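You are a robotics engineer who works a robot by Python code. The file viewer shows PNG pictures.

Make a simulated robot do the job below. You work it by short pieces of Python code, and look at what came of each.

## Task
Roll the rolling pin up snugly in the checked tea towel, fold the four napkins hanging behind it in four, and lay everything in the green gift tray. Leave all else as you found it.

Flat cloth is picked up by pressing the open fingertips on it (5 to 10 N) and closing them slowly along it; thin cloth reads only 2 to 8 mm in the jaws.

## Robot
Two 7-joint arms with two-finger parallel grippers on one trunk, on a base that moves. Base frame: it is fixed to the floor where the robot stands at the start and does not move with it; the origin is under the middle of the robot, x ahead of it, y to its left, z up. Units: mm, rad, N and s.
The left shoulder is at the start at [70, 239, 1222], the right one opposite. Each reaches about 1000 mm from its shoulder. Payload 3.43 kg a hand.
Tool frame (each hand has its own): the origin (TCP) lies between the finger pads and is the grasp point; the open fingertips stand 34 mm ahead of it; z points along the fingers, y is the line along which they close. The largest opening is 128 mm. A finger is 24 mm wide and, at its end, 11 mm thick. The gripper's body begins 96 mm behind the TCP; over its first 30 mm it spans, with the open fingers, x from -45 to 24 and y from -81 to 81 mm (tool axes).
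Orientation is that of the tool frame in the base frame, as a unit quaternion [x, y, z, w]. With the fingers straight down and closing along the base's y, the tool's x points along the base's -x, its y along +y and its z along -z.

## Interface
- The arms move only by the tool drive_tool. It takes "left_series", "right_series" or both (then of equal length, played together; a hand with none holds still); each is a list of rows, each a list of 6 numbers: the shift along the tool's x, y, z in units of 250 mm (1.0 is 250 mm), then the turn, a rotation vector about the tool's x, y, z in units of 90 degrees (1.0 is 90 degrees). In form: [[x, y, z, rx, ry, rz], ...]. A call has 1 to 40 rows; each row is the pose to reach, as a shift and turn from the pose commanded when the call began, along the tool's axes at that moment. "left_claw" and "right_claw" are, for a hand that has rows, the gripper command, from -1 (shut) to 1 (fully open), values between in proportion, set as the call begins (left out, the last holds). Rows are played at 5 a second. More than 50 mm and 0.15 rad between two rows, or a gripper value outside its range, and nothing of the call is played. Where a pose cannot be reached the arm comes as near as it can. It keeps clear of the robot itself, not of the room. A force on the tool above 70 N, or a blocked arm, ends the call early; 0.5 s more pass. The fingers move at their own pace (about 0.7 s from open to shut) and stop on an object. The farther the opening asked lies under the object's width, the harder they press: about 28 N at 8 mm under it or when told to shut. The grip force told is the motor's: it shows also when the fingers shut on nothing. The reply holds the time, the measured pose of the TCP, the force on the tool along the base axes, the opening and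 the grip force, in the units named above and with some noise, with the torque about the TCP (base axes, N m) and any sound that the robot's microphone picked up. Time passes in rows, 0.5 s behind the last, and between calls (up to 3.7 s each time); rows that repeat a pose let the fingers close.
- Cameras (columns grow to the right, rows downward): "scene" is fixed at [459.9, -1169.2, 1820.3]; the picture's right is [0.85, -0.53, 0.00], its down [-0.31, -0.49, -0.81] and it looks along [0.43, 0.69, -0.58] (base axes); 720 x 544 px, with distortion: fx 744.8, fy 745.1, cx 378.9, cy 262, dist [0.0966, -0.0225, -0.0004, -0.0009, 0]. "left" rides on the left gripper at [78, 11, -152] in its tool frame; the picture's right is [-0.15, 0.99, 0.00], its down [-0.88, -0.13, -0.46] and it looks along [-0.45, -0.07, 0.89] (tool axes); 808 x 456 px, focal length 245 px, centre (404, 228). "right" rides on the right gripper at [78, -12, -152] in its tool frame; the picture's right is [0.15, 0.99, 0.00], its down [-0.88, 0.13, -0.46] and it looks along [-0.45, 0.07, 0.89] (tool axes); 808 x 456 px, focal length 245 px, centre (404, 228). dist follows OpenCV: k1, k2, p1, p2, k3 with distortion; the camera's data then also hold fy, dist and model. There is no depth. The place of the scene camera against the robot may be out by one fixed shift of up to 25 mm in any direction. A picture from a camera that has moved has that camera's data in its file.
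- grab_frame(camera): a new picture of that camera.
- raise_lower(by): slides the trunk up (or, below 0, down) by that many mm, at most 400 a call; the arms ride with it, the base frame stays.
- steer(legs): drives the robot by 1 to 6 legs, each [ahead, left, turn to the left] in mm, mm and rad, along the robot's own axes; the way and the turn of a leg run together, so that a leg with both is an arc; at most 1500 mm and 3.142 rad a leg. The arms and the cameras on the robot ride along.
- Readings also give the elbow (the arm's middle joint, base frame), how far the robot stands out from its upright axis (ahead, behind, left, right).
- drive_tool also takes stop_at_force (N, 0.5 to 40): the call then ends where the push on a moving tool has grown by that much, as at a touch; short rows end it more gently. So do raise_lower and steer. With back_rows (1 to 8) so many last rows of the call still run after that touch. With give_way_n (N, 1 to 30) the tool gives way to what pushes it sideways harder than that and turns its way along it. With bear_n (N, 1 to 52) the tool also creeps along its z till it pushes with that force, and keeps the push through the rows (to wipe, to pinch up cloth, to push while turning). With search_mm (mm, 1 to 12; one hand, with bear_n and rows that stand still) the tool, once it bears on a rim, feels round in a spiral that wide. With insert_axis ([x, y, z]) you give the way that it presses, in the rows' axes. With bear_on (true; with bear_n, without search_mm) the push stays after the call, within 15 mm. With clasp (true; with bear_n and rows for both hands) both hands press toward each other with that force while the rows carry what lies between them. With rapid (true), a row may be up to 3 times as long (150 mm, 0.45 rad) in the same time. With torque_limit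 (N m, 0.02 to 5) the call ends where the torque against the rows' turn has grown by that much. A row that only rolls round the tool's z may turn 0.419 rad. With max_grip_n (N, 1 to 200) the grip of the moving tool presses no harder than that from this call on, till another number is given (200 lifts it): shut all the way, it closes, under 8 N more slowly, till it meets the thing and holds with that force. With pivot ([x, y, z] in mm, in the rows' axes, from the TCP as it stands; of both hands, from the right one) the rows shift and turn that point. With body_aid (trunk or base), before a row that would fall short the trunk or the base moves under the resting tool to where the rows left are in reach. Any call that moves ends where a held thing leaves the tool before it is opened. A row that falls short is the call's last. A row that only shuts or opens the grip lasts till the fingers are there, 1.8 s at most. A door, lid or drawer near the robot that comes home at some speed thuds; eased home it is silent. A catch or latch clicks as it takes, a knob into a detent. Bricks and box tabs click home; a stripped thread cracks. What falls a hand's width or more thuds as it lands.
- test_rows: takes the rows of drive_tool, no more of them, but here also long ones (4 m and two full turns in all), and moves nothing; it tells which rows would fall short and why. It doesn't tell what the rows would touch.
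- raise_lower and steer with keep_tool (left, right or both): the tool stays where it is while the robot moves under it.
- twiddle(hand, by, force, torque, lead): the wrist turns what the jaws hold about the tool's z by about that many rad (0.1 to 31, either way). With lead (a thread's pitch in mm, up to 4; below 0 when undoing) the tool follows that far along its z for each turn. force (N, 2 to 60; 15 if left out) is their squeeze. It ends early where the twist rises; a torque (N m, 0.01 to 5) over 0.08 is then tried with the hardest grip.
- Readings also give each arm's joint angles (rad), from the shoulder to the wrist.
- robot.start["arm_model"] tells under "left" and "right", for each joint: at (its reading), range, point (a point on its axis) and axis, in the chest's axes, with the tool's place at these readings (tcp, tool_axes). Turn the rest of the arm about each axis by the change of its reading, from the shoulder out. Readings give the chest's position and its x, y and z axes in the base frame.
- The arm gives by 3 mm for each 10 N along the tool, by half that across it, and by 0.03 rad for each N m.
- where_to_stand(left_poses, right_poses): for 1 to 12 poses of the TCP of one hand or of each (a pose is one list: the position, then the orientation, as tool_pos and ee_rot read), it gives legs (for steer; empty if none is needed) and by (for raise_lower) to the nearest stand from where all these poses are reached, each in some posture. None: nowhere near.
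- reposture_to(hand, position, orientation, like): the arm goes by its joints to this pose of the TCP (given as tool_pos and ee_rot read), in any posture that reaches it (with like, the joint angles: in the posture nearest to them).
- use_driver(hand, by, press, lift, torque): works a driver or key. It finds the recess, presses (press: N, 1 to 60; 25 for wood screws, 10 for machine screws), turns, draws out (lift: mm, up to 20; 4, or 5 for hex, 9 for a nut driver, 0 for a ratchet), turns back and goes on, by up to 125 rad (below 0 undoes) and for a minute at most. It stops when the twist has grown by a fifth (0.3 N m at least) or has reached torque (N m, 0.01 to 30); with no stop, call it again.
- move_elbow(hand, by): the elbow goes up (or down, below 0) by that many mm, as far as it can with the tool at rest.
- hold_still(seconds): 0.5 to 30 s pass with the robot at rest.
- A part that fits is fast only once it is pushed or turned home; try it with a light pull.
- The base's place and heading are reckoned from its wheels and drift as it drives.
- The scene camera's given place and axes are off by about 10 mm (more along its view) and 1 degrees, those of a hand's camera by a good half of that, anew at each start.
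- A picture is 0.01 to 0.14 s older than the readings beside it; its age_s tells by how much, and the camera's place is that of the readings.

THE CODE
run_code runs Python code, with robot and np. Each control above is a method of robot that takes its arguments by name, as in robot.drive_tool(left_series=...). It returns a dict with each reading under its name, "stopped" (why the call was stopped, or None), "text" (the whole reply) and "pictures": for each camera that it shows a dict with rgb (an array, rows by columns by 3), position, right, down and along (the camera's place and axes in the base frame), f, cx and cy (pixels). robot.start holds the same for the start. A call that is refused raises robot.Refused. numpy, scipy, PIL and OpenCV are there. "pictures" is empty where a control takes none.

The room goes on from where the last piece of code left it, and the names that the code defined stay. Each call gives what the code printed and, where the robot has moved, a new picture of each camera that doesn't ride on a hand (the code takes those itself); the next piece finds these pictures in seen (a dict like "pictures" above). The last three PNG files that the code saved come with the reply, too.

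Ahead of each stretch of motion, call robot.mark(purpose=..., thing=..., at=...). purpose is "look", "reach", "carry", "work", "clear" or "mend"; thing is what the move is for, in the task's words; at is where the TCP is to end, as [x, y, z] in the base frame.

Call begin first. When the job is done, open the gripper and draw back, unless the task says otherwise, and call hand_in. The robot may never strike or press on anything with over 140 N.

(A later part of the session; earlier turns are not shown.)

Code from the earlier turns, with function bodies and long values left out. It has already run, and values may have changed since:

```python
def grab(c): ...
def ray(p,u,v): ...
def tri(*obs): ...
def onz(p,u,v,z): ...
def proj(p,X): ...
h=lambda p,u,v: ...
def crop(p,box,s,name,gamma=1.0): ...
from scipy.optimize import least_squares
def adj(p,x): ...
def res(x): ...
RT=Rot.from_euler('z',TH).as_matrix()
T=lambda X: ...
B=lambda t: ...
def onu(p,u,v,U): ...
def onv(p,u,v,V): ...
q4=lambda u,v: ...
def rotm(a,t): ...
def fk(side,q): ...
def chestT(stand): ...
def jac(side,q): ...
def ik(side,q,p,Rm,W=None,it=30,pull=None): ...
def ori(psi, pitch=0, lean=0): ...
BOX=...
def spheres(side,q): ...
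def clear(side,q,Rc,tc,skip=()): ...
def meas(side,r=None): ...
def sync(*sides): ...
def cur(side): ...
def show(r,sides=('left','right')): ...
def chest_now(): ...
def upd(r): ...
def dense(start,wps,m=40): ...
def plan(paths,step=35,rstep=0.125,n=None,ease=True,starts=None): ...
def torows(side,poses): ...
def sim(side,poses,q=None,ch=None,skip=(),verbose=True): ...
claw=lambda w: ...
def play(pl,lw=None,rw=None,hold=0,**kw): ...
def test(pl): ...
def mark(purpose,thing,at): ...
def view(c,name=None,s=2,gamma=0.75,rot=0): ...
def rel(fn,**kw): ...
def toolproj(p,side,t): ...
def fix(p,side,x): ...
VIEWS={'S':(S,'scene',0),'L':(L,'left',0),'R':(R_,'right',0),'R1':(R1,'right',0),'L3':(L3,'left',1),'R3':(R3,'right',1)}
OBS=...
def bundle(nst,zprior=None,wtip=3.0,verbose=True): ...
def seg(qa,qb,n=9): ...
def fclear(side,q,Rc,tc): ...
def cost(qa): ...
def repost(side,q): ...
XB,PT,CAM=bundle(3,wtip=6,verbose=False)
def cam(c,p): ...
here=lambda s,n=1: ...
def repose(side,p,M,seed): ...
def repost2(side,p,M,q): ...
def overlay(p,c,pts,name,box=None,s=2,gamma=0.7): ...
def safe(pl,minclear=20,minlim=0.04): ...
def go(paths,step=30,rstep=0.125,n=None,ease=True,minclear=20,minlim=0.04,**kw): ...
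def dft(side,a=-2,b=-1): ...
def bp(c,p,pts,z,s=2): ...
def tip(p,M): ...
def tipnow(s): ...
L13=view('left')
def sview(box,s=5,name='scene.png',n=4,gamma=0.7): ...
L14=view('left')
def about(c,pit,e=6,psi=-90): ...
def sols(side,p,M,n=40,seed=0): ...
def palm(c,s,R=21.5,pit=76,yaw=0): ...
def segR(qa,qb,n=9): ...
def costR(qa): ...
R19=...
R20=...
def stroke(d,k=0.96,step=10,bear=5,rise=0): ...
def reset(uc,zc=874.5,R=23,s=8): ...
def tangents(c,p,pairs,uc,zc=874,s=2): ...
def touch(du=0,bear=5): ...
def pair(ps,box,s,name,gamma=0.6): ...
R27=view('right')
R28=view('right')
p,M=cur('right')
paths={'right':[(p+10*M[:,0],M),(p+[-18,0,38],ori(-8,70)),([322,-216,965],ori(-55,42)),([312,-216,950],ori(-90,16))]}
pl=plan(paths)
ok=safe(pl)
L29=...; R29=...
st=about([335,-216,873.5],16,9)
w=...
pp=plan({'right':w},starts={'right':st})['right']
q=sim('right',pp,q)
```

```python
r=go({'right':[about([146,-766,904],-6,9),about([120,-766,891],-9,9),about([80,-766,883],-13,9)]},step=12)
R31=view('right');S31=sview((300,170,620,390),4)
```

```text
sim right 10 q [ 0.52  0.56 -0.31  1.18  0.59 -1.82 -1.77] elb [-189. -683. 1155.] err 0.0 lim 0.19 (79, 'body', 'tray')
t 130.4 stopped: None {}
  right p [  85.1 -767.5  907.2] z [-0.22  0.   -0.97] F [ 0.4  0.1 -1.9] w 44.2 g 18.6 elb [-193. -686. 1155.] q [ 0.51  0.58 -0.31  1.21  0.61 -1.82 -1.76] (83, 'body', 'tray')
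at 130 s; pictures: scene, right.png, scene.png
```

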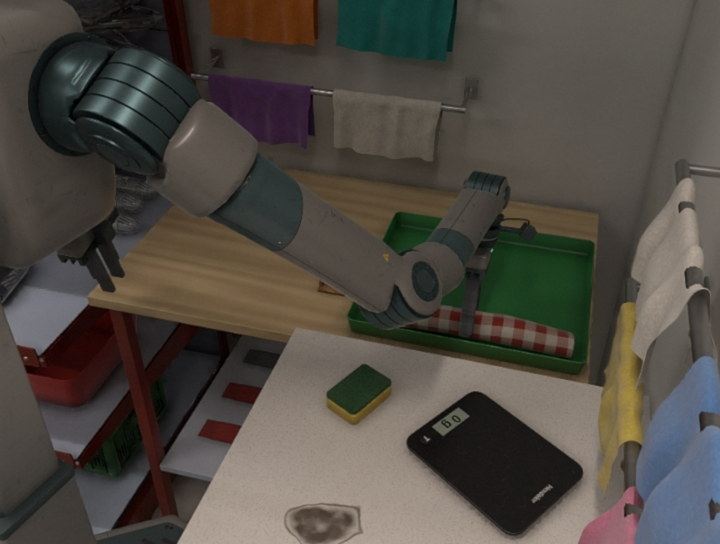

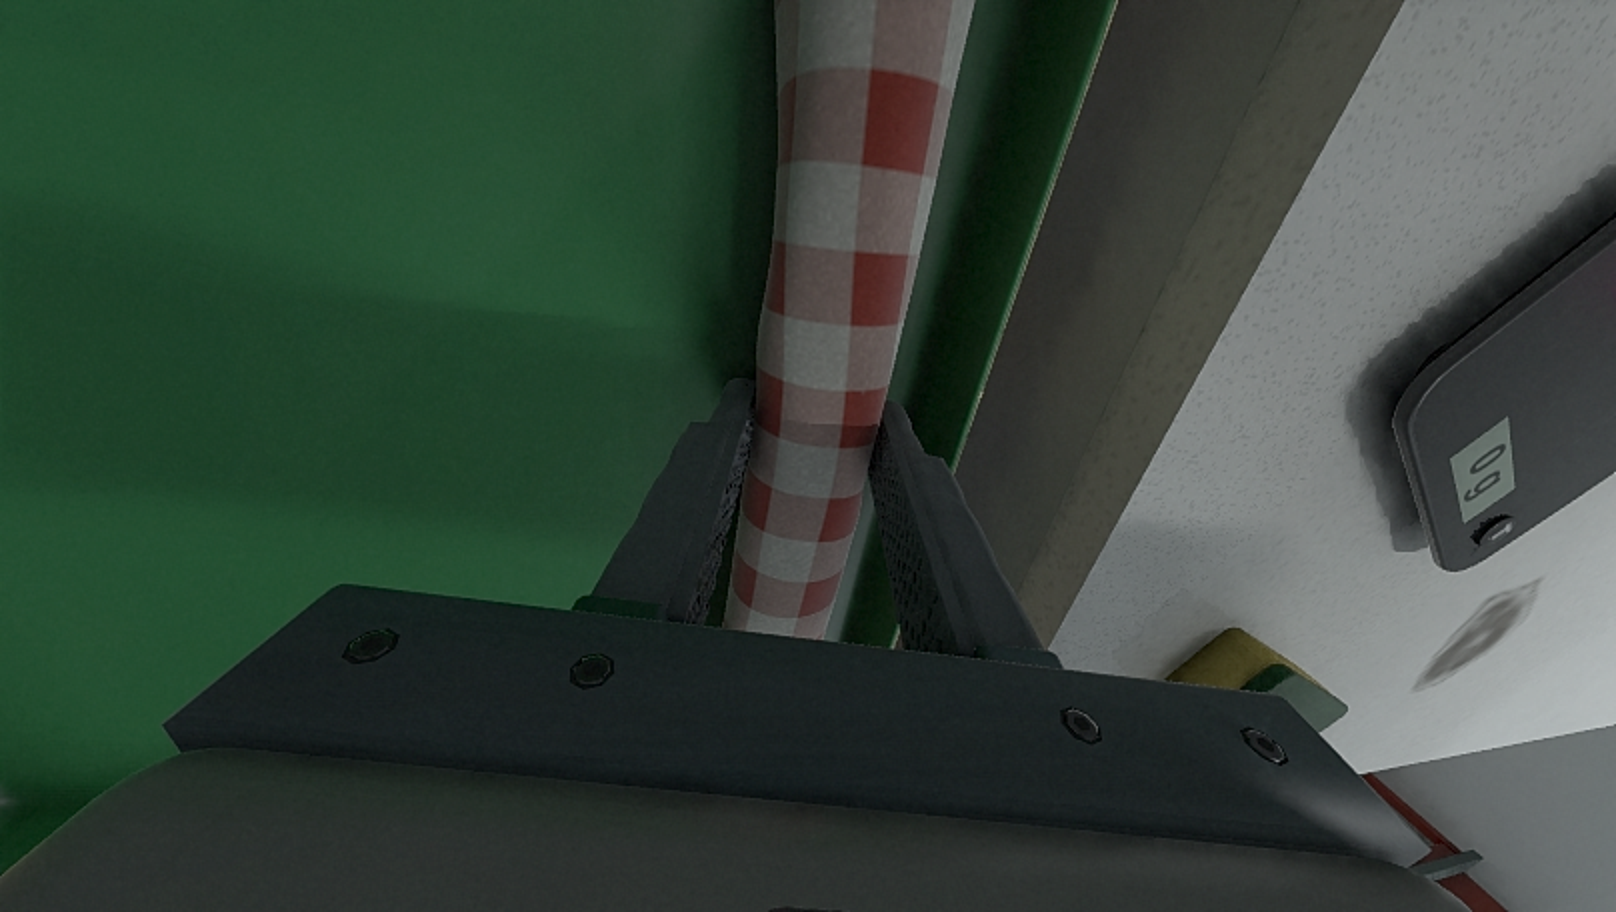

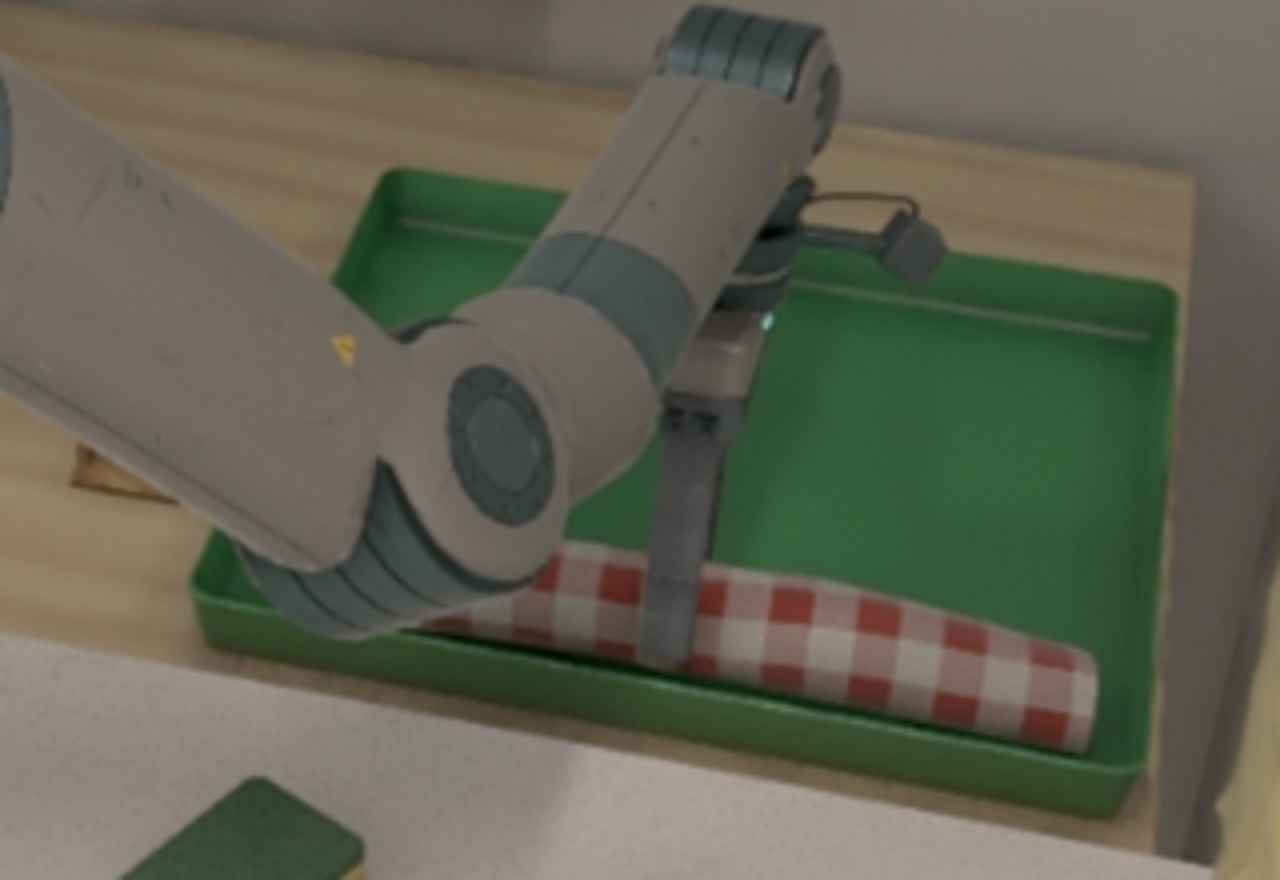

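```python
p,M=cur('right')
r=play(plan({'right':[(p+[-3,0,-12],M)]},step=1.5,ease=False),stop_at_force=3.5)
mark('clear','rolled-up rolling pin',[110,-740,1000])
p,M=cur('right')
r=play({'right':[(p,M)]*2},rw=56)
r=go({'right':[(p-40*M[:,2],M),([125,-745,1010],ori(-90,5))]},step=25)
sync('right')
R32=view('right');S32=sview((300,170,620,390),4)
```

```text
t 132.1 stopped: stopped in row 6 (right hand): the force on the tool changed by as much as was asked; the commanded pose now lies on the row's line, as far along as the tool got {}
  right p [  85.1 -767.7  902.9] z [-0.22  0.   -0.97] F [-0.8  0.2 -0.1] w 44.2 g 18.7 elb [-191. -685. 1155.] q [ 0.51  0.57 -0.32  1.19  0.61 -1.81 -1.76] (78, 'body', 'tray')
t 132.8 stopped: None {}
  right p [  84.5 -767.2  902.4] z [-0.22  0.   -0.97] F [0.1 0.2 0.7] w 56.2 g 0.0 elb [-192. -686. 1154.] q [ 0.51  0.57 -0.32  1.19  0.61 -1.81 -1.76] (79, 'body', 'tray')
 sim right 6 q [ 0.45  0.61 -0.17  1.56  0.68 -1.83 -1.65] elb [-218. -698. 1155.] err 0.0 lim 0.13 (87, 'body', 'tray')
t 134.6 stopped: None {}
  right p [ 123.9 -744.5 1010.6] z [ 0.09 -0.   -1.  ] F [-0.7 -0.2  0.3] w 56.2 g 0.1 elb [-225. -711. 1164.] q [ 0.45  0.66 -0.22  1.59  0.73 -1.8  -1.6 ] (107, 'cam', 'rwall')
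at 135 s; pictures: scene, right.png, scene.png
```

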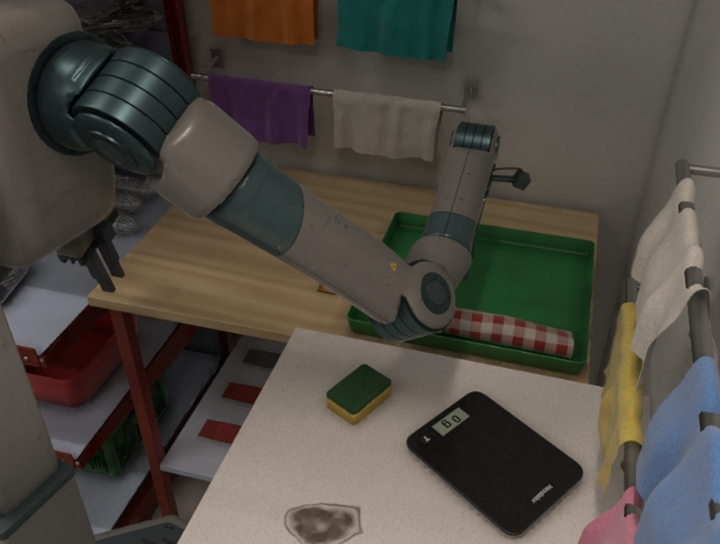

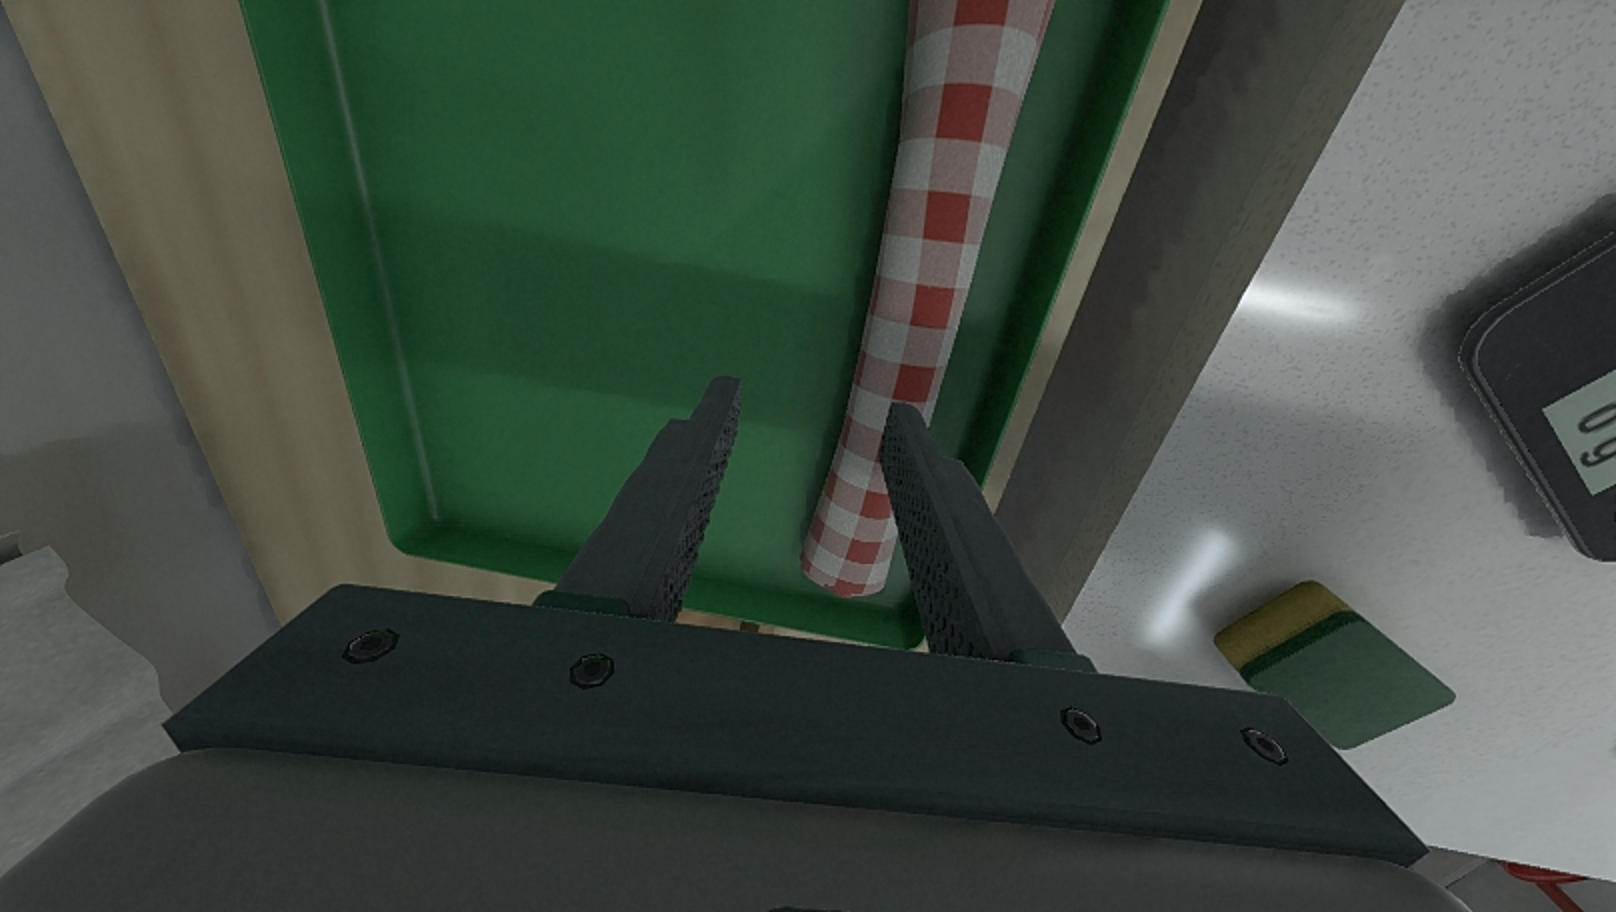

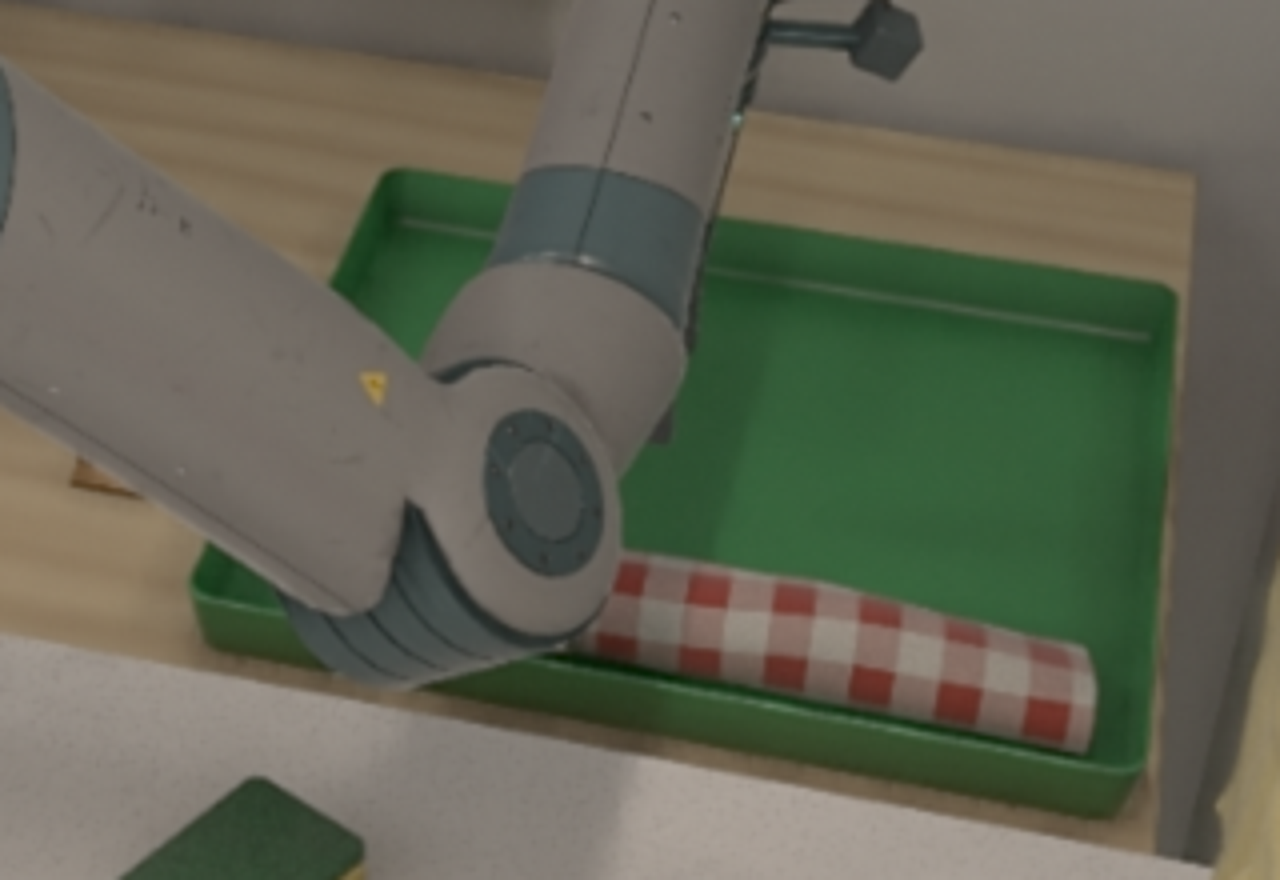

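```python
for k,p in dict(R19=R19,R20=R20,R27=R27,R28=R28).items():VIEWS[k]=(p,'right',2)
for k,p in dict(L13=L13,L14=L14).items():VIEWS[k]=(p,'left',2)
s4=lambda u,v:(2*(170+(u-1.5)/4)+.5,2*((v-1.5)/4)+.5)
OBS['tBL']+=[('R20',648,188),('R27',520,237),('R28',579,258),('L13',1557,66),('L14',1410,93)]
OBS['tFL']+=[('L13',267,255),('L14',85,289),('R20',35,701)]
OBS['trayBL']+=[('R20',1162,291),('R28',1337,449)]
OBS['pFBR']=[('R19',1259,602),('R20',928,121),('R27',1074,126),('R28',981,189),('S',*s4(545,597))]
OBS['pBBR']=[('R19',1320,569),('R20',949,89),('R27',1121,50),('R28',1013,140),('S',*s4(580,543))]
OBS['pFBL']=[('R19',972,485),('R20',673,66),('R28',578,101),('L13',1483,718)]
OBS['pTR']=[('R19',1396,351),('S',*s4(570,345))]
OBS['wFBL']=[('R19',1441,646),('R20',1002,120),('R27',1236,121),('R28',1092,187),('S',*s4(658,590))]
OBS['wFBR']=[('R20',1243,166),('R28',1468,258),('S',*s4(1050,647))]
OBS['oFBL']=[('R19',1022,224),('S',*s4(170,137))];OBS['oFBR']=[('R19',1480,162),('S',*s4(577,182))];OBS['oBBR']=[('R19',1505,141),('S',*s4(592,155))]
OBS['railL']=[('R19',944,332),('S',*s4(84,304))]
XB,PT,CAM=bundle(3,zprior=850.3,wtip=6)
for n in PT:
    if n[0] in 'pwor' or n=='tBL':print(n,T(PT[n]).round(0),[tuple((proj(CAM[c],PT[n])*2+.5-[u,v]).round(0).astype(int).tolist()) for c,u,v in OBS[n]])
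U=T(PT['pTR'])[0]
for u,v in[(1400,357),(1383,388),(1587,371),(1568,407),(992,45),(992,63)]:print(onu(*h(CAM['R19'],u,v),U).round(1))
```

```text
cost 116.2 z 849.7
S [-21.237 -13.842   0.506  -0.013   0.002  -0.012] 
L [ 2.403 -2.59  -0.235  0.007  0.01   0.003] 
R [-4.1   -0.201  9.111  0.008 -0.004 -0.008] 
odo [-2.058  8.519 -0.011 -1.154 -1.954 -0.011]
wFL [ 28. -26. 850.] [(0, -1), (0, 0), (0, 0), (1, 0), (1, -2), (-2, 2), (2, 1)]
wBL [449. -31. 850.] [(1, -1), (-1, -1), (0, -1)]
wFR [  26. -405.  850.] [(0, 2), (1, 1), (0, -2), (1, 1), (1, 2), (-1, 0)]
tBL [607.  -4. 849.] [(2, -1), (0, -1), (0, 0), (-2, 0), (-4, -1), (1, 2), (0, 0)]
wBR [ 443. -409.  850.] [(0, 1), (0, 0)]
pinF [  53. -477.  877.] [(-2, 2), (0, 3), (-2, 0), (0, 2), (2, 3), (-1, -1)]
pinB [ 369. -477.  875.] [(0, 0), (0, 0)]
pFBR [ 490. -300.  979.] [(0, 2), (0, 0), (-1, -2), (1, 0), (0, 1)]
pBBR [ 514. -316. 1003.] [(0, 0), (0, 1), (-1, -1), (1, 0), (0, 2)]
pFBL [ 348. -131. 1005.] [(-77, 39), (44, -12), (3, -4), (-1, -158)]
pTR [ 516. -314. 1129.] [(0, 0), (0, 0)]
wFBL [ 501. -367.  989.] [(0, 2), (-2, 0), (0, -1), (0, 0), (-1, -1)]
wFBR [ 494. -607.  991.] [(1, 0), (0, 1), (-1, -1)]
oFBL [ 543.  -67. 1213.] [(0, 0), (0, 0)]
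oFBR [ 543. -315. 1214.] [(0, 0), (0, 0)]
oBBR [ 562. -317. 1223.] [(0, 0), (0, 0)]
railL [ 507.  -15. 1121.] [(0, 0), (0, 1)]
[ 516.2 -316.3 1126.7]
[ 516.2 -314.4 1110.6]
[ 516.2 -368.4 1126.5]
[ 516.2 -368.2 1111.1]
[ 516.2  -44.1 1345.2]
[ 516.2  -45.3 1333. ]
at 135 s; pictures: none, as the robot has not moved
```

```python
OBS['pFBL']=OBS['pFBL'][:3]
OBS['wBBL']=[('R27',1231,107),('R28',1092,178)]
XB,PT,CAM=bundle(3,zprior=850.3,wtip=6,verbose=False)
print({n:T(PT[n]).round(0) for n in('pFBL','pFBR','pBBR','wFBL','wBBL','wFBR','railL','pTR')})
BOX['napk']=([490,-690,975],[625,-10,1370]);LO=np.array([b[0] for b in BOX.values()],float);HI=np.array([b[1] for b in BOX.values()],float)
def rp(side,rail,v,d,pit,yaw=0):
    # tips d mm past the rail's centre along the fingers
    M=ori(90 if side=='left' else -90,pit,yaw);n=ori(0,pit)[:,2]
    return tip(np.array([rail[0],v,rail[1]])+d*n,M)
RL=(516,1119)
sync()
paths={'left':[([90,-130,985],ori(90,30)),([260,-270,1075],ori(90,58,-5)),rp('left',RL,-405,-70,76,-8)],
       'right':[([210,-690,1060],ori(-90,28)),([320,-620,1110],ori(-90,56)),rp('right',RL,-578,-70,76,0)]}
pl=plan(paths,step=35);print(safe(pl))
ql=sim('left',pl['left'],verbose=False);qr=sim('right',pl['right'],verbose=False)
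st={s:pl[s][-1] for s in pl}
def chain(steps,st,ql,qr):
    for n,w in steps:
        pp=plan(w,starts=st);print(n);ql=sim('left',pp['left'],ql,skip=('napk',));qr=sim('right',pp['right'],qr,skip=('napk',));st={s:pp[s][-1] for s in pp}
    return st,ql,qr
two=lambda u,vc,z,pit,hw=86.5,yl=0,yr=0:{'left':[tip([u,vc+hw,z],ori(90,pit,yl))],'right':[tip([u,vc-hw,z],ori(-90,pit,yr))]}
_=chain([('grasp',{'left':[rp('left',RL,-405,6,76,-8)],'right':[rp('right',RL,-578,6,76,0)]}),('off',two(430,-491,1210,65,yl=-8)),('over',two(270,-250,1000,40,yl=-8)),('lay',two(130,-250,860,45,yl=-8))],st,ql,qr)
```

```text
{'pFBL': array([500., -67., 982.]), 'pFBR': array([ 491., -300.,  979.]), 'pBBR': array([ 514., -315., 1003.]), 'wFBL': array([ 502., -367.,  989.]), 'wBBL': array([ 513., -369.,  992.]), 'wFBR': array([ 494., -607.,  991.]), 'railL': array([ 507.,  -16., 1121.]), 'pTR': array([ 517., -314., 1129.])}
 sim left 18 q [ 0.51 -0.3  -0.45  1.32 -0.87 -0.83 -0.72] elb [ -51. -142. 1121.] err 0.0 lim 0.1 (45, 'cam', 'shA')
 sim right 18 q [ 0.5   0.22 -0.2   1.49  0.37 -0.62 -1.63] elb [-138. -556. 1107.] err 0.0 lim 0.24 (115, 'cam', 'rwall')
True
grasp
 sim left 4 q [ 0.68 -0.29 -0.39  1.   -0.93 -0.69 -0.55] elb [   6. -148. 1162.] err 0 lim 0.1 (106, 'up', 'shB')
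 sim right 4 q [ 0.67  0.17 -0.27  1.14  0.43 -0.44 -1.7 ] elb [ -75. -550. 1149.] err 0 lim 0.57 (140, 'up', 'counter')
off
 sim left 5 q [ 0.6  -0.38 -0.39  1.5  -0.63 -1.18 -1.03] elb [ -33. -176. 1153.] err 0 lim 0.02 (109, 'up', 'shB')
 sim right 5 q [ 0.63  0.24 -0.19  1.66  0.35 -1.1  -1.54] elb [-100. -576. 1142.] err 0 lim 0.58 (164, 'up', 'counter')
over
 sim left 11 q [ 0.09 -0.1  -0.19  2.07 -0.19 -1.47 -1.28] elb [-176.  -17. 1039.] err 0 lim 0.04 (69, 'fore', 'shA')
 sim right 11 q [ 0.28 -0.03 -0.49  1.86 -0.08 -1.45 -1.3 ] elb [-193. -427. 1058.] err 0 lim 0.37 (90, 'up', 'counter')
lay
 sim left 7 q [-0.36 -0.09 -0.28  1.98 -0.41 -0.9  -1.11] elb [-362.   25. 1050.] err 0 lim 0.31 (44, 'body', 'table')
 sim right 7 q [-0.14  0.11 -0.54  1.9  -0.25 -0.98 -1.18] elb [-381. -444. 1033.] err 0 lim 0.38 (44, 'body', 'table')
at 135 s; pictures: scene
```

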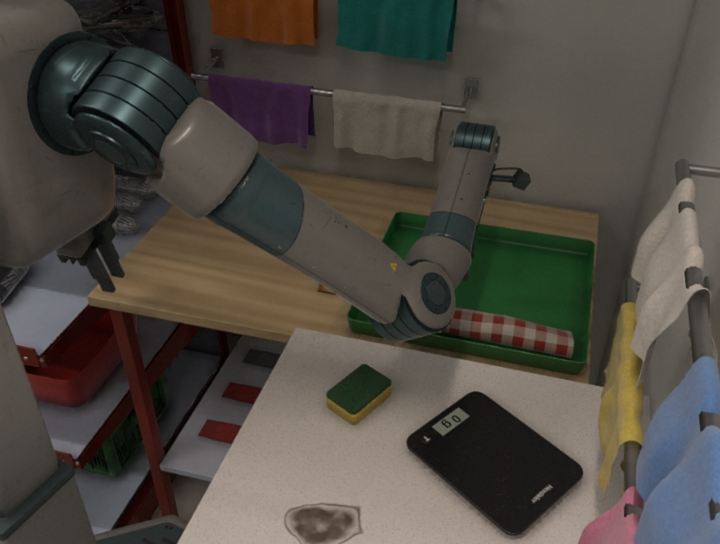

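```python
mark('reach','white napkin',[490,-491,1135])
r=go({'left':[([90,-130,985],ori(90,30)),([200,-215,1045],ori(90,46,-4))],'right':[([200,-695,1055],ori(-90,25)),([270,-650,1095],ori(-90,42))]},step=40,lw=36,rw=36)
r=go({'left':[([310,-320,1110],ori(90,56,-7)),rp('left',RL,-405,-65,62,-8)],'right':[([345,-610,1135],ori(-90,54)),rp('right',RL,-578,-65,62,0)]},step=35)
sync()
L33=view('left');R33=view('right')
```

```text
sim left 9 q [ 0.01 -0.16 -0.41  2.11 -0.49 -1.44 -1.14] elb [-218.  -42. 1040.] err 0.0 lim 0.13 (45, 'cam', 'shA')
 sim right 9 q [ 0.45  0.47 -0.18  1.76  0.54 -1.36 -1.53] elb [-194. -648. 1127.] err 0.0 lim 0.23 (115, 'cam', 'rwall')
t 137.4 stopped: None {}
  left p [ 199.6 -215.  1045.6] z [ 0.72 -0.07 -0.69] F [-0.8 -0.2 -0.7] w 36.4 g 0.0 elb [-206.  -25. 1036.] q [ 0.03 -0.11 -0.46  2.14 -0.48 -1.48 -1.08] (124, 'fore', 'shA')
  right p [ 270.4 -650.6 1094.6] z [ 0.67 -0.   -0.74] F [-0.7 -1.3  0. ] w 35.8 g 0.1 elb [-196. -648. 1125.] q [ 0.44  0.47 -0.18  1.78  0.54 -1.36 -1.52] (152, 'up', 'counter')
 sim left 11 q [ 0.64 -0.31 -0.42  1.34 -0.56 -1.11 -0.9 ] elb [  -8. -152. 1152.] err 0.0 lim 0.1 (105, 'up', 'shA')
 sim right 11 q [ 0.65  0.23 -0.25  1.48  0.36 -0.98 -1.55] elb [ -91. -573. 1145.] err 0.0 lim 0.64 (151, 'up', 'counter')
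t 140.9 stopped: None {}
  left p [ 428.6 -398.8 1165.9] z [ 0.88 -0.14 -0.46] F [-1.5  0.  -0.5] w 36.4 g 0.0 elb [  20. -118. 1153.] q [ 0.68 -0.2  -0.59  1.38 -0.47 -1.2  -0.78] (97, 'up', 'shA')
  right p [ 429.2 -578.5 1164.9] z [ 0.88 -0.   -0.47] F [-0.1 -1.8 -0.2] w 35.8 g 0.0 elb [ -94. -573. 1143.] q [ 0.64  0.24 -0.25  1.51  0.34 -1.   -1.53] (114, 'body', 'napk')
at 141 s; pictures: scene, left.png, right.png
```

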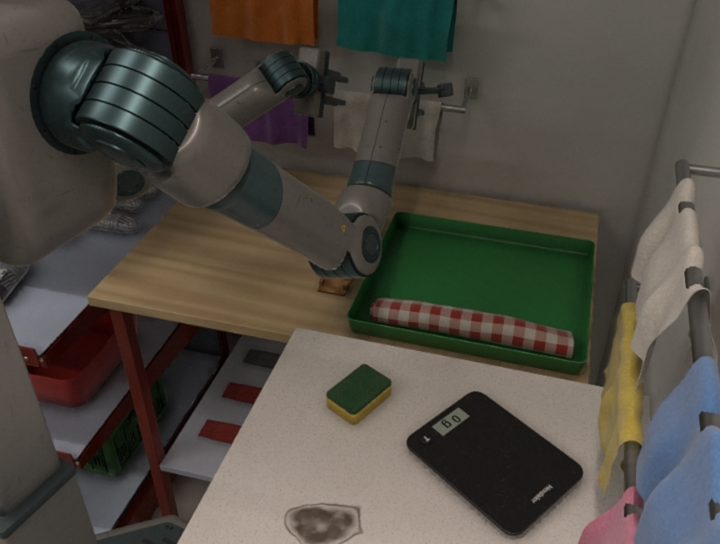

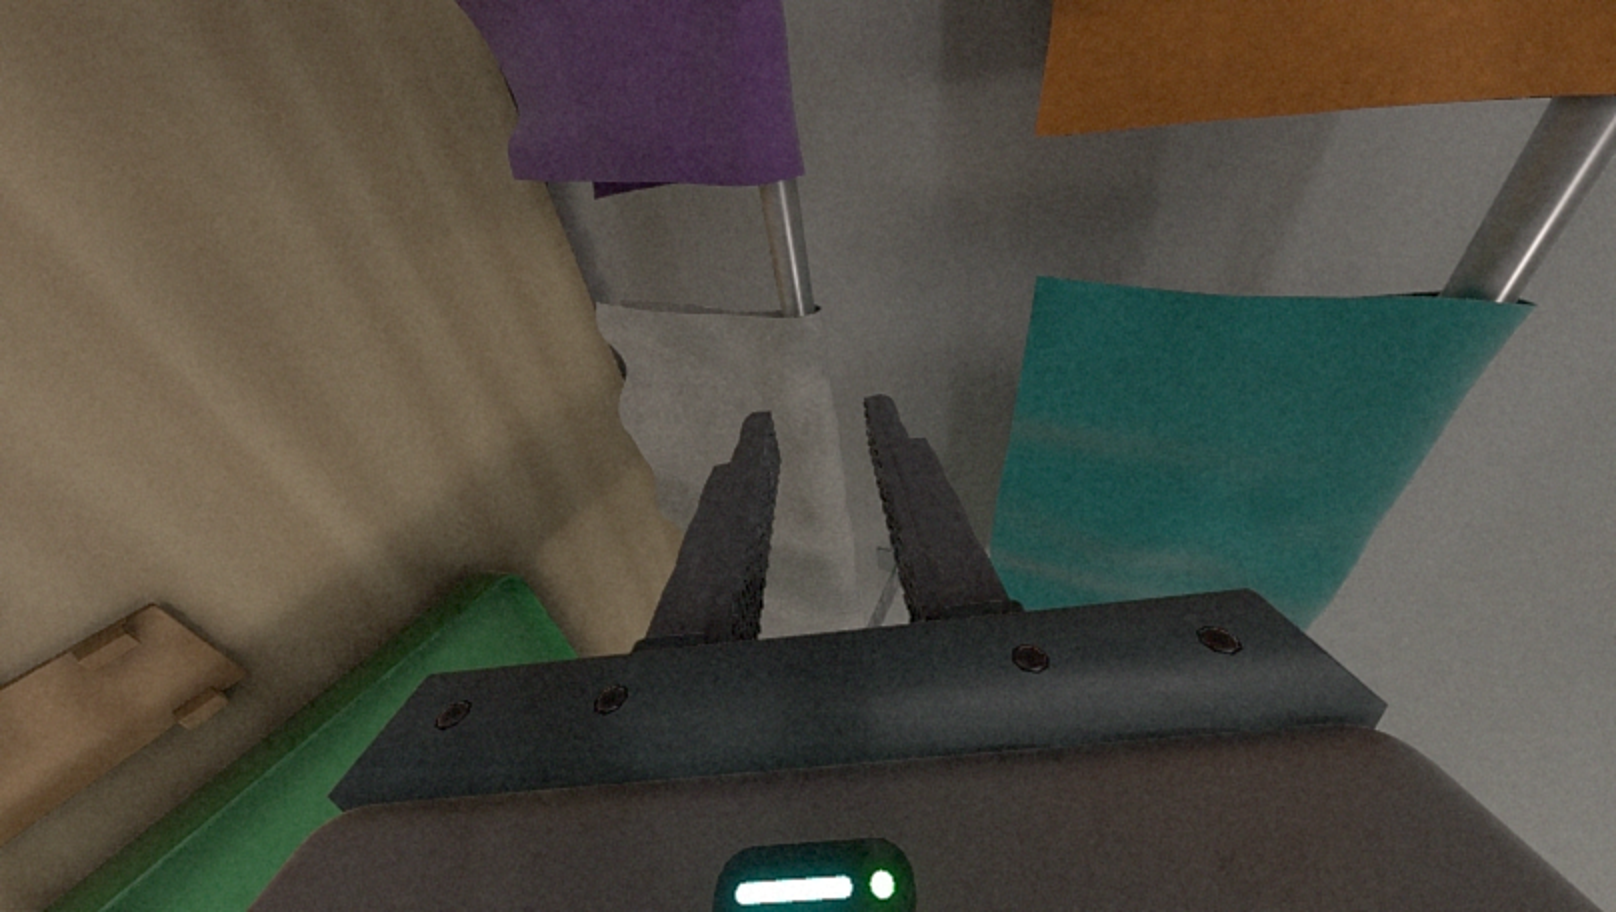

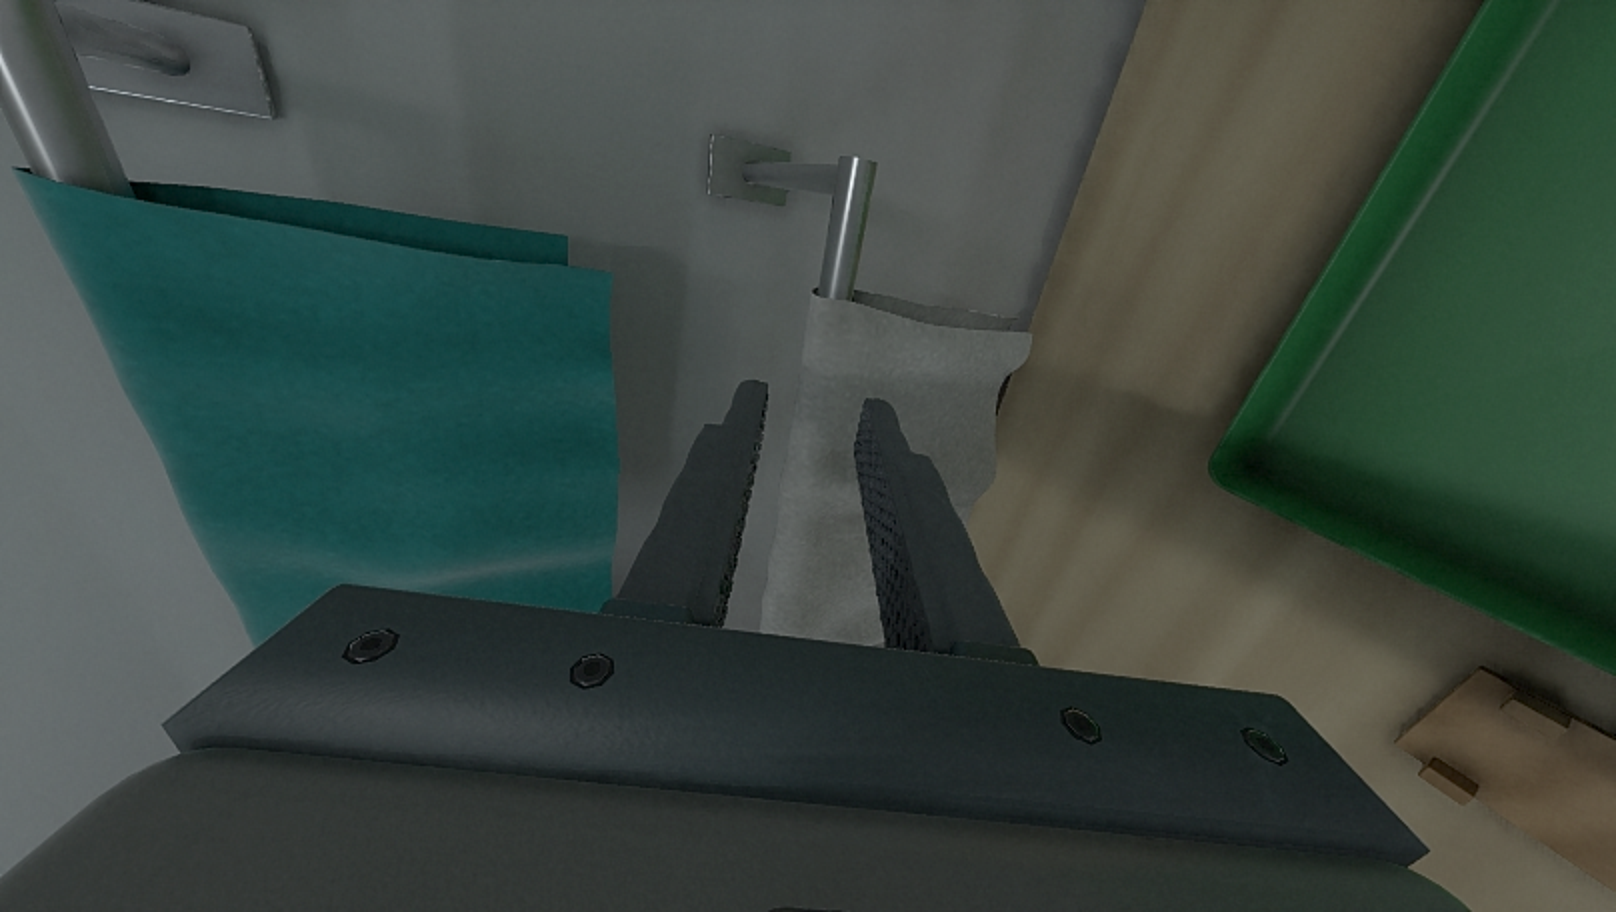

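```python
VIEWS['L33']=(L33,'left',2);VIEWS['R33']=(R33,'right',2)
OBS['pFBR']+=[('L33',514,179)];OBS['pBBR']+=[('L33',594,198)];OBS['wFBL']+=[('L33',597,305)];OBS['oFBR']+=[('L33',1036,136)]
OBS['wFBR']+=[('R33',1032,333)];OBS['trayBL']+=[('R33',1210,470)]
OBS['tFBL']=[('L33',1037,277),('S',*s4(667,181))];OBS['tFBR']=[('R33',613,272),('S',*s4(1103,245))];OBS['tBBR']=[('R33',568,237),('S',*s4(1131,207))]
OBS['railR']=[('R33',857,158),('S',*s4(1183,441))];OBS['wTR']=[('R33',811,290),('S',*s4(1088,409))];OBS['wTL']=[('L33',820,308),('S',*s4(654,356))];OBS['pTR']+=[('L33',803,174)]
XB,PT,CAM=bundle(3,zprior=850.3,wtip=6)
for n in PT:
    if n[0] in 'pwor' or n[:3] in('tFB','tBB'):print(n,T(PT[n]).round(0),[tuple((proj(CAM[c],PT[n])*2+.5-[u,v]).round(0).astype(int).tolist()) for c,u,v in OBS[n]])
def railfit(edges,x0):
    rays=[]
    for q,u,v,sg in edges:
        o,d=ray(q,(u-.5)/2,(v-.5)/2);o=T(o);d=d@RT;rays.append((o,d,sg))
    def res(x):
        a=np.array([x[3],1,x[4]]);a/=np.linalg.norm(a);c=np.array([x[0],-400,x[1]]);r=[]
        for o,d,sg in rays:
            n=np.cross(d,a);n/=np.linalg.norm(n);n*=np.sign(n[2]);r.append((o-c)@n-sg*x[2])
        return np.array(r+[x[3]*100,x[4]*200])
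    s=least_squares(res,x0);print(s.x.round(3),s.fun.round(1));return s.x
a,b,c=CAM['L33'],CAM['R33'],CAM['R19']
LOWE=[(a,760,187,-1),(a,781,315,-1),(a,797,180,1),(a,813,308,1),(b,838,158,1),(b,818,290,1),(b,876,162,-1),(b,854,298,-1),(c,1400,357,1),(c,1587,371,1),(c,1383,388,-1),(c,1568,407,-1)]
xl=railfit(LOWE,[516,1119,7,0,0])
UPE=[(a,1549,98,-1),(a,1438,295,-1),(a,1616,135,1),(a,1519,300,1),(b,0,105,1),(b,32,172,1),(b,58,0,-1),(b,133,195,-1),(c,992,45,1),(c,992,63,-1)]
xu=railfit(UPE,[550,1355,7,0,0])
crop(L33,(270,120,440,230),6,'a.png',0.7);crop(R33,(390,120,540,230),6,'b.png',0.6)
```

```text
cost 40.4 z 849.8
S [-21.736 -13.009   0.119  -0.013   0.002  -0.012] 
L [ 2.2   -2.624 -0.843  0.007  0.011  0.003] 
R [-4.171 -0.39   8.732  0.007 -0.004 -0.009] 
odo [-2.006  8.384 -0.011 -1.105 -1.901 -0.012]
wFL [ 28. -26. 850.] [(-1, -1), (1, 0), (-1, 0), (1, 0), (1, -1), (-2, 2), (2, 1)]
wBL [450. -31. 850.] [(1, -2), (-1, -1), (0, -1)]
wFR [  26. -405.  850.] [(0, 2), (1, 1), (0, -2), (1, 1), (1, 2), (-1, 0)]
wBR [ 443. -409.  850.] [(0, 1), (0, 0)]
pinF [  53. -477.  877.] [(-1, 2), (0, 3), (-2, 0), (0, 3), (2, 3), (-1, -1)]
pinB [ 369. -477.  875.] [(0, 0), (0, 0)]
pFBR [ 491. -301.  979.] [(0, 2), (1, 0), (-1, -1), (1, 0), (1, 1), (0, -1)]
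pBBR [ 514. -316. 1003.] [(0, 0), (0, 1), (-1, -1), (1, 0), (1, 2), (0, 0)]
pFBL [500. -67. 982.] [(-1, -8), (2, 1), (0, 1)]
pTR [ 510. -316. 1131.] [(1, 0), (-1, 1), (-1, -1)]
wFBL [ 501. -367.  989.] [(1, 2), (-2, 0), (0, -1), (1, 0), (0, -1), (0, -2)]
wFBR [ 495. -607.  991.] [(1, 0), (-1, 0), (0, -2), (1, 0)]
oFBL [ 543.  -67. 1213.] [(0, 0), (0, 0)]
oFBR [ 538. -316. 1214.] [(1, -1), (0, 2), (0, -1)]
oBBR [ 561. -317. 1223.] [(0, 0), (0, 0)]
railL [ 507.  -16. 1121.] [(0, 0), (0, 1)]
wBBL [ 512. -369.  993.] [(0, 0), (0, -1)]
tFBL [ 541. -368. 1220.] [(0, 0), (0, 1)]
tFBR [ 544. -614. 1209.] [(0, 0), (-1, 0)]
tBBR [ 563. -624. 1225.] [(0, -1), (-2, 0)]
railR [ 511. -672. 1118.] [(0, 0), (0, 0)]
wTR [ 514. -618. 1128.] [(0, 0), (0, 0)]
wTL [ 503. -369. 1134.] [(0, 0), (0, 1)]
[ 505.389 1120.565    7.768    0.001   -0.   ] [ 0.6 -0.5  0.5 -0.6  0.4  0.1  0.5 -1.  -0.1 -0.3 -0.1  0.4  0.1 -0. ]
[ 541.79  1348.931    7.451    0.001    0.002] [-0.9 -0.5 -1.3  0.8  0.7  0.8 -0.7  0.2 -0.9  1.9  0.1  0.4]
at 141 s; pictures: a.png, b.png
```

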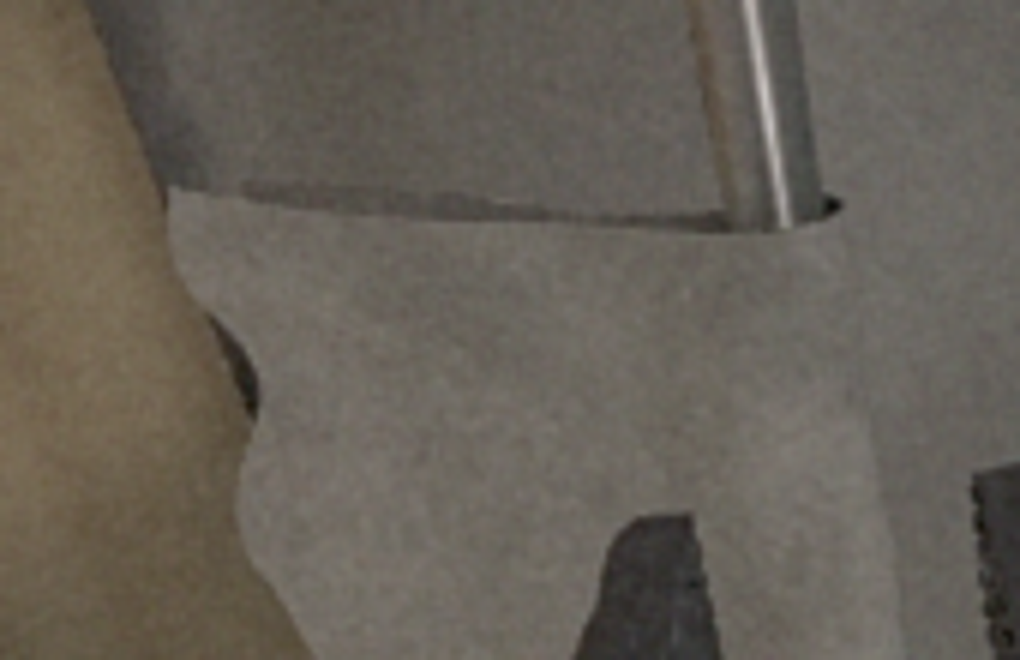

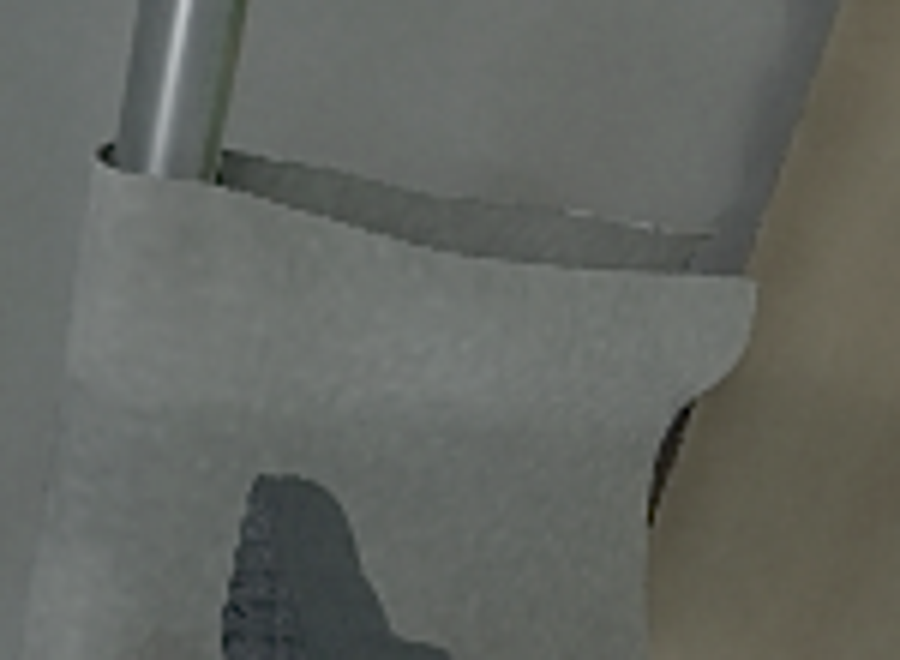

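```python
RL=(508,1120.5)
def rp(side,rail,v,d,pit,yaw=0,off=0):
    M=ori(90 if side=='left' else -90,pit,yaw);F=ori(0,pit)
    return tip(np.array([rail[0],v,rail[1]])+d*F[:,2]+off*F[:,0],M)
NP=dict(rail=RL,vl=-408,vr=-578,pit=62,yl=-8,yr=0)
def both(d,off=0,offr=None,dr=None):
    return {'left':[rp('left',NP['rail'],NP['vl'],d,NP['pit'],NP['yl'],off)],'right':[rp('right',NP['rail'],NP['vr'],d if dr is None else dr,NP['pit'],NP['yr'],off if offr is None else offr)]}
def cat(*ps):return {s:sum([p[s] for p in ps],[]) for s in ps[0]}
r=go(cat(both(-25,-2),both(14,-4)),step=14,lw=40,rw=40)
L34=view('left');R34=view('right')
```

```text
sim left 7 q [ 0.79 -0.21 -0.56  1.04 -0.47 -0.97 -0.68] elb [  50. -130. 1187.] err 0.0 lim 0.19 (83, 'up', 'shB')
 sim right 7 q [ 0.75  0.17 -0.28  1.16  0.38 -0.78 -1.62] elb [ -51. -556. 1171.] err 0.0 lim 0.58 (173, 'up', 'counter')
t 143.5 stopped: None {}
  left p [ 488.5 -403.5 1126.4] z [ 0.87 -0.14 -0.46] F [-1.4 -0.3 -0.4] w 40.4 g 0.1 elb [  47. -126. 1183.] q [ 0.78 -0.21 -0.56  1.08 -0.47 -0.99 -0.69] (56, 'body', 'napk')
  right p [ 488.2 -577.7 1126.4] z [ 0.88  0.   -0.47] F [-0.5 -2.2 -0.4] w 39.8 g 0.1 elb [ -56. -558. 1168.] q [ 0.74  0.18 -0.29  1.2   0.37 -0.79 -1.6 ] (55, 'body', 'napk')
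at 144 s; pictures: scene, left.png, right.png
```

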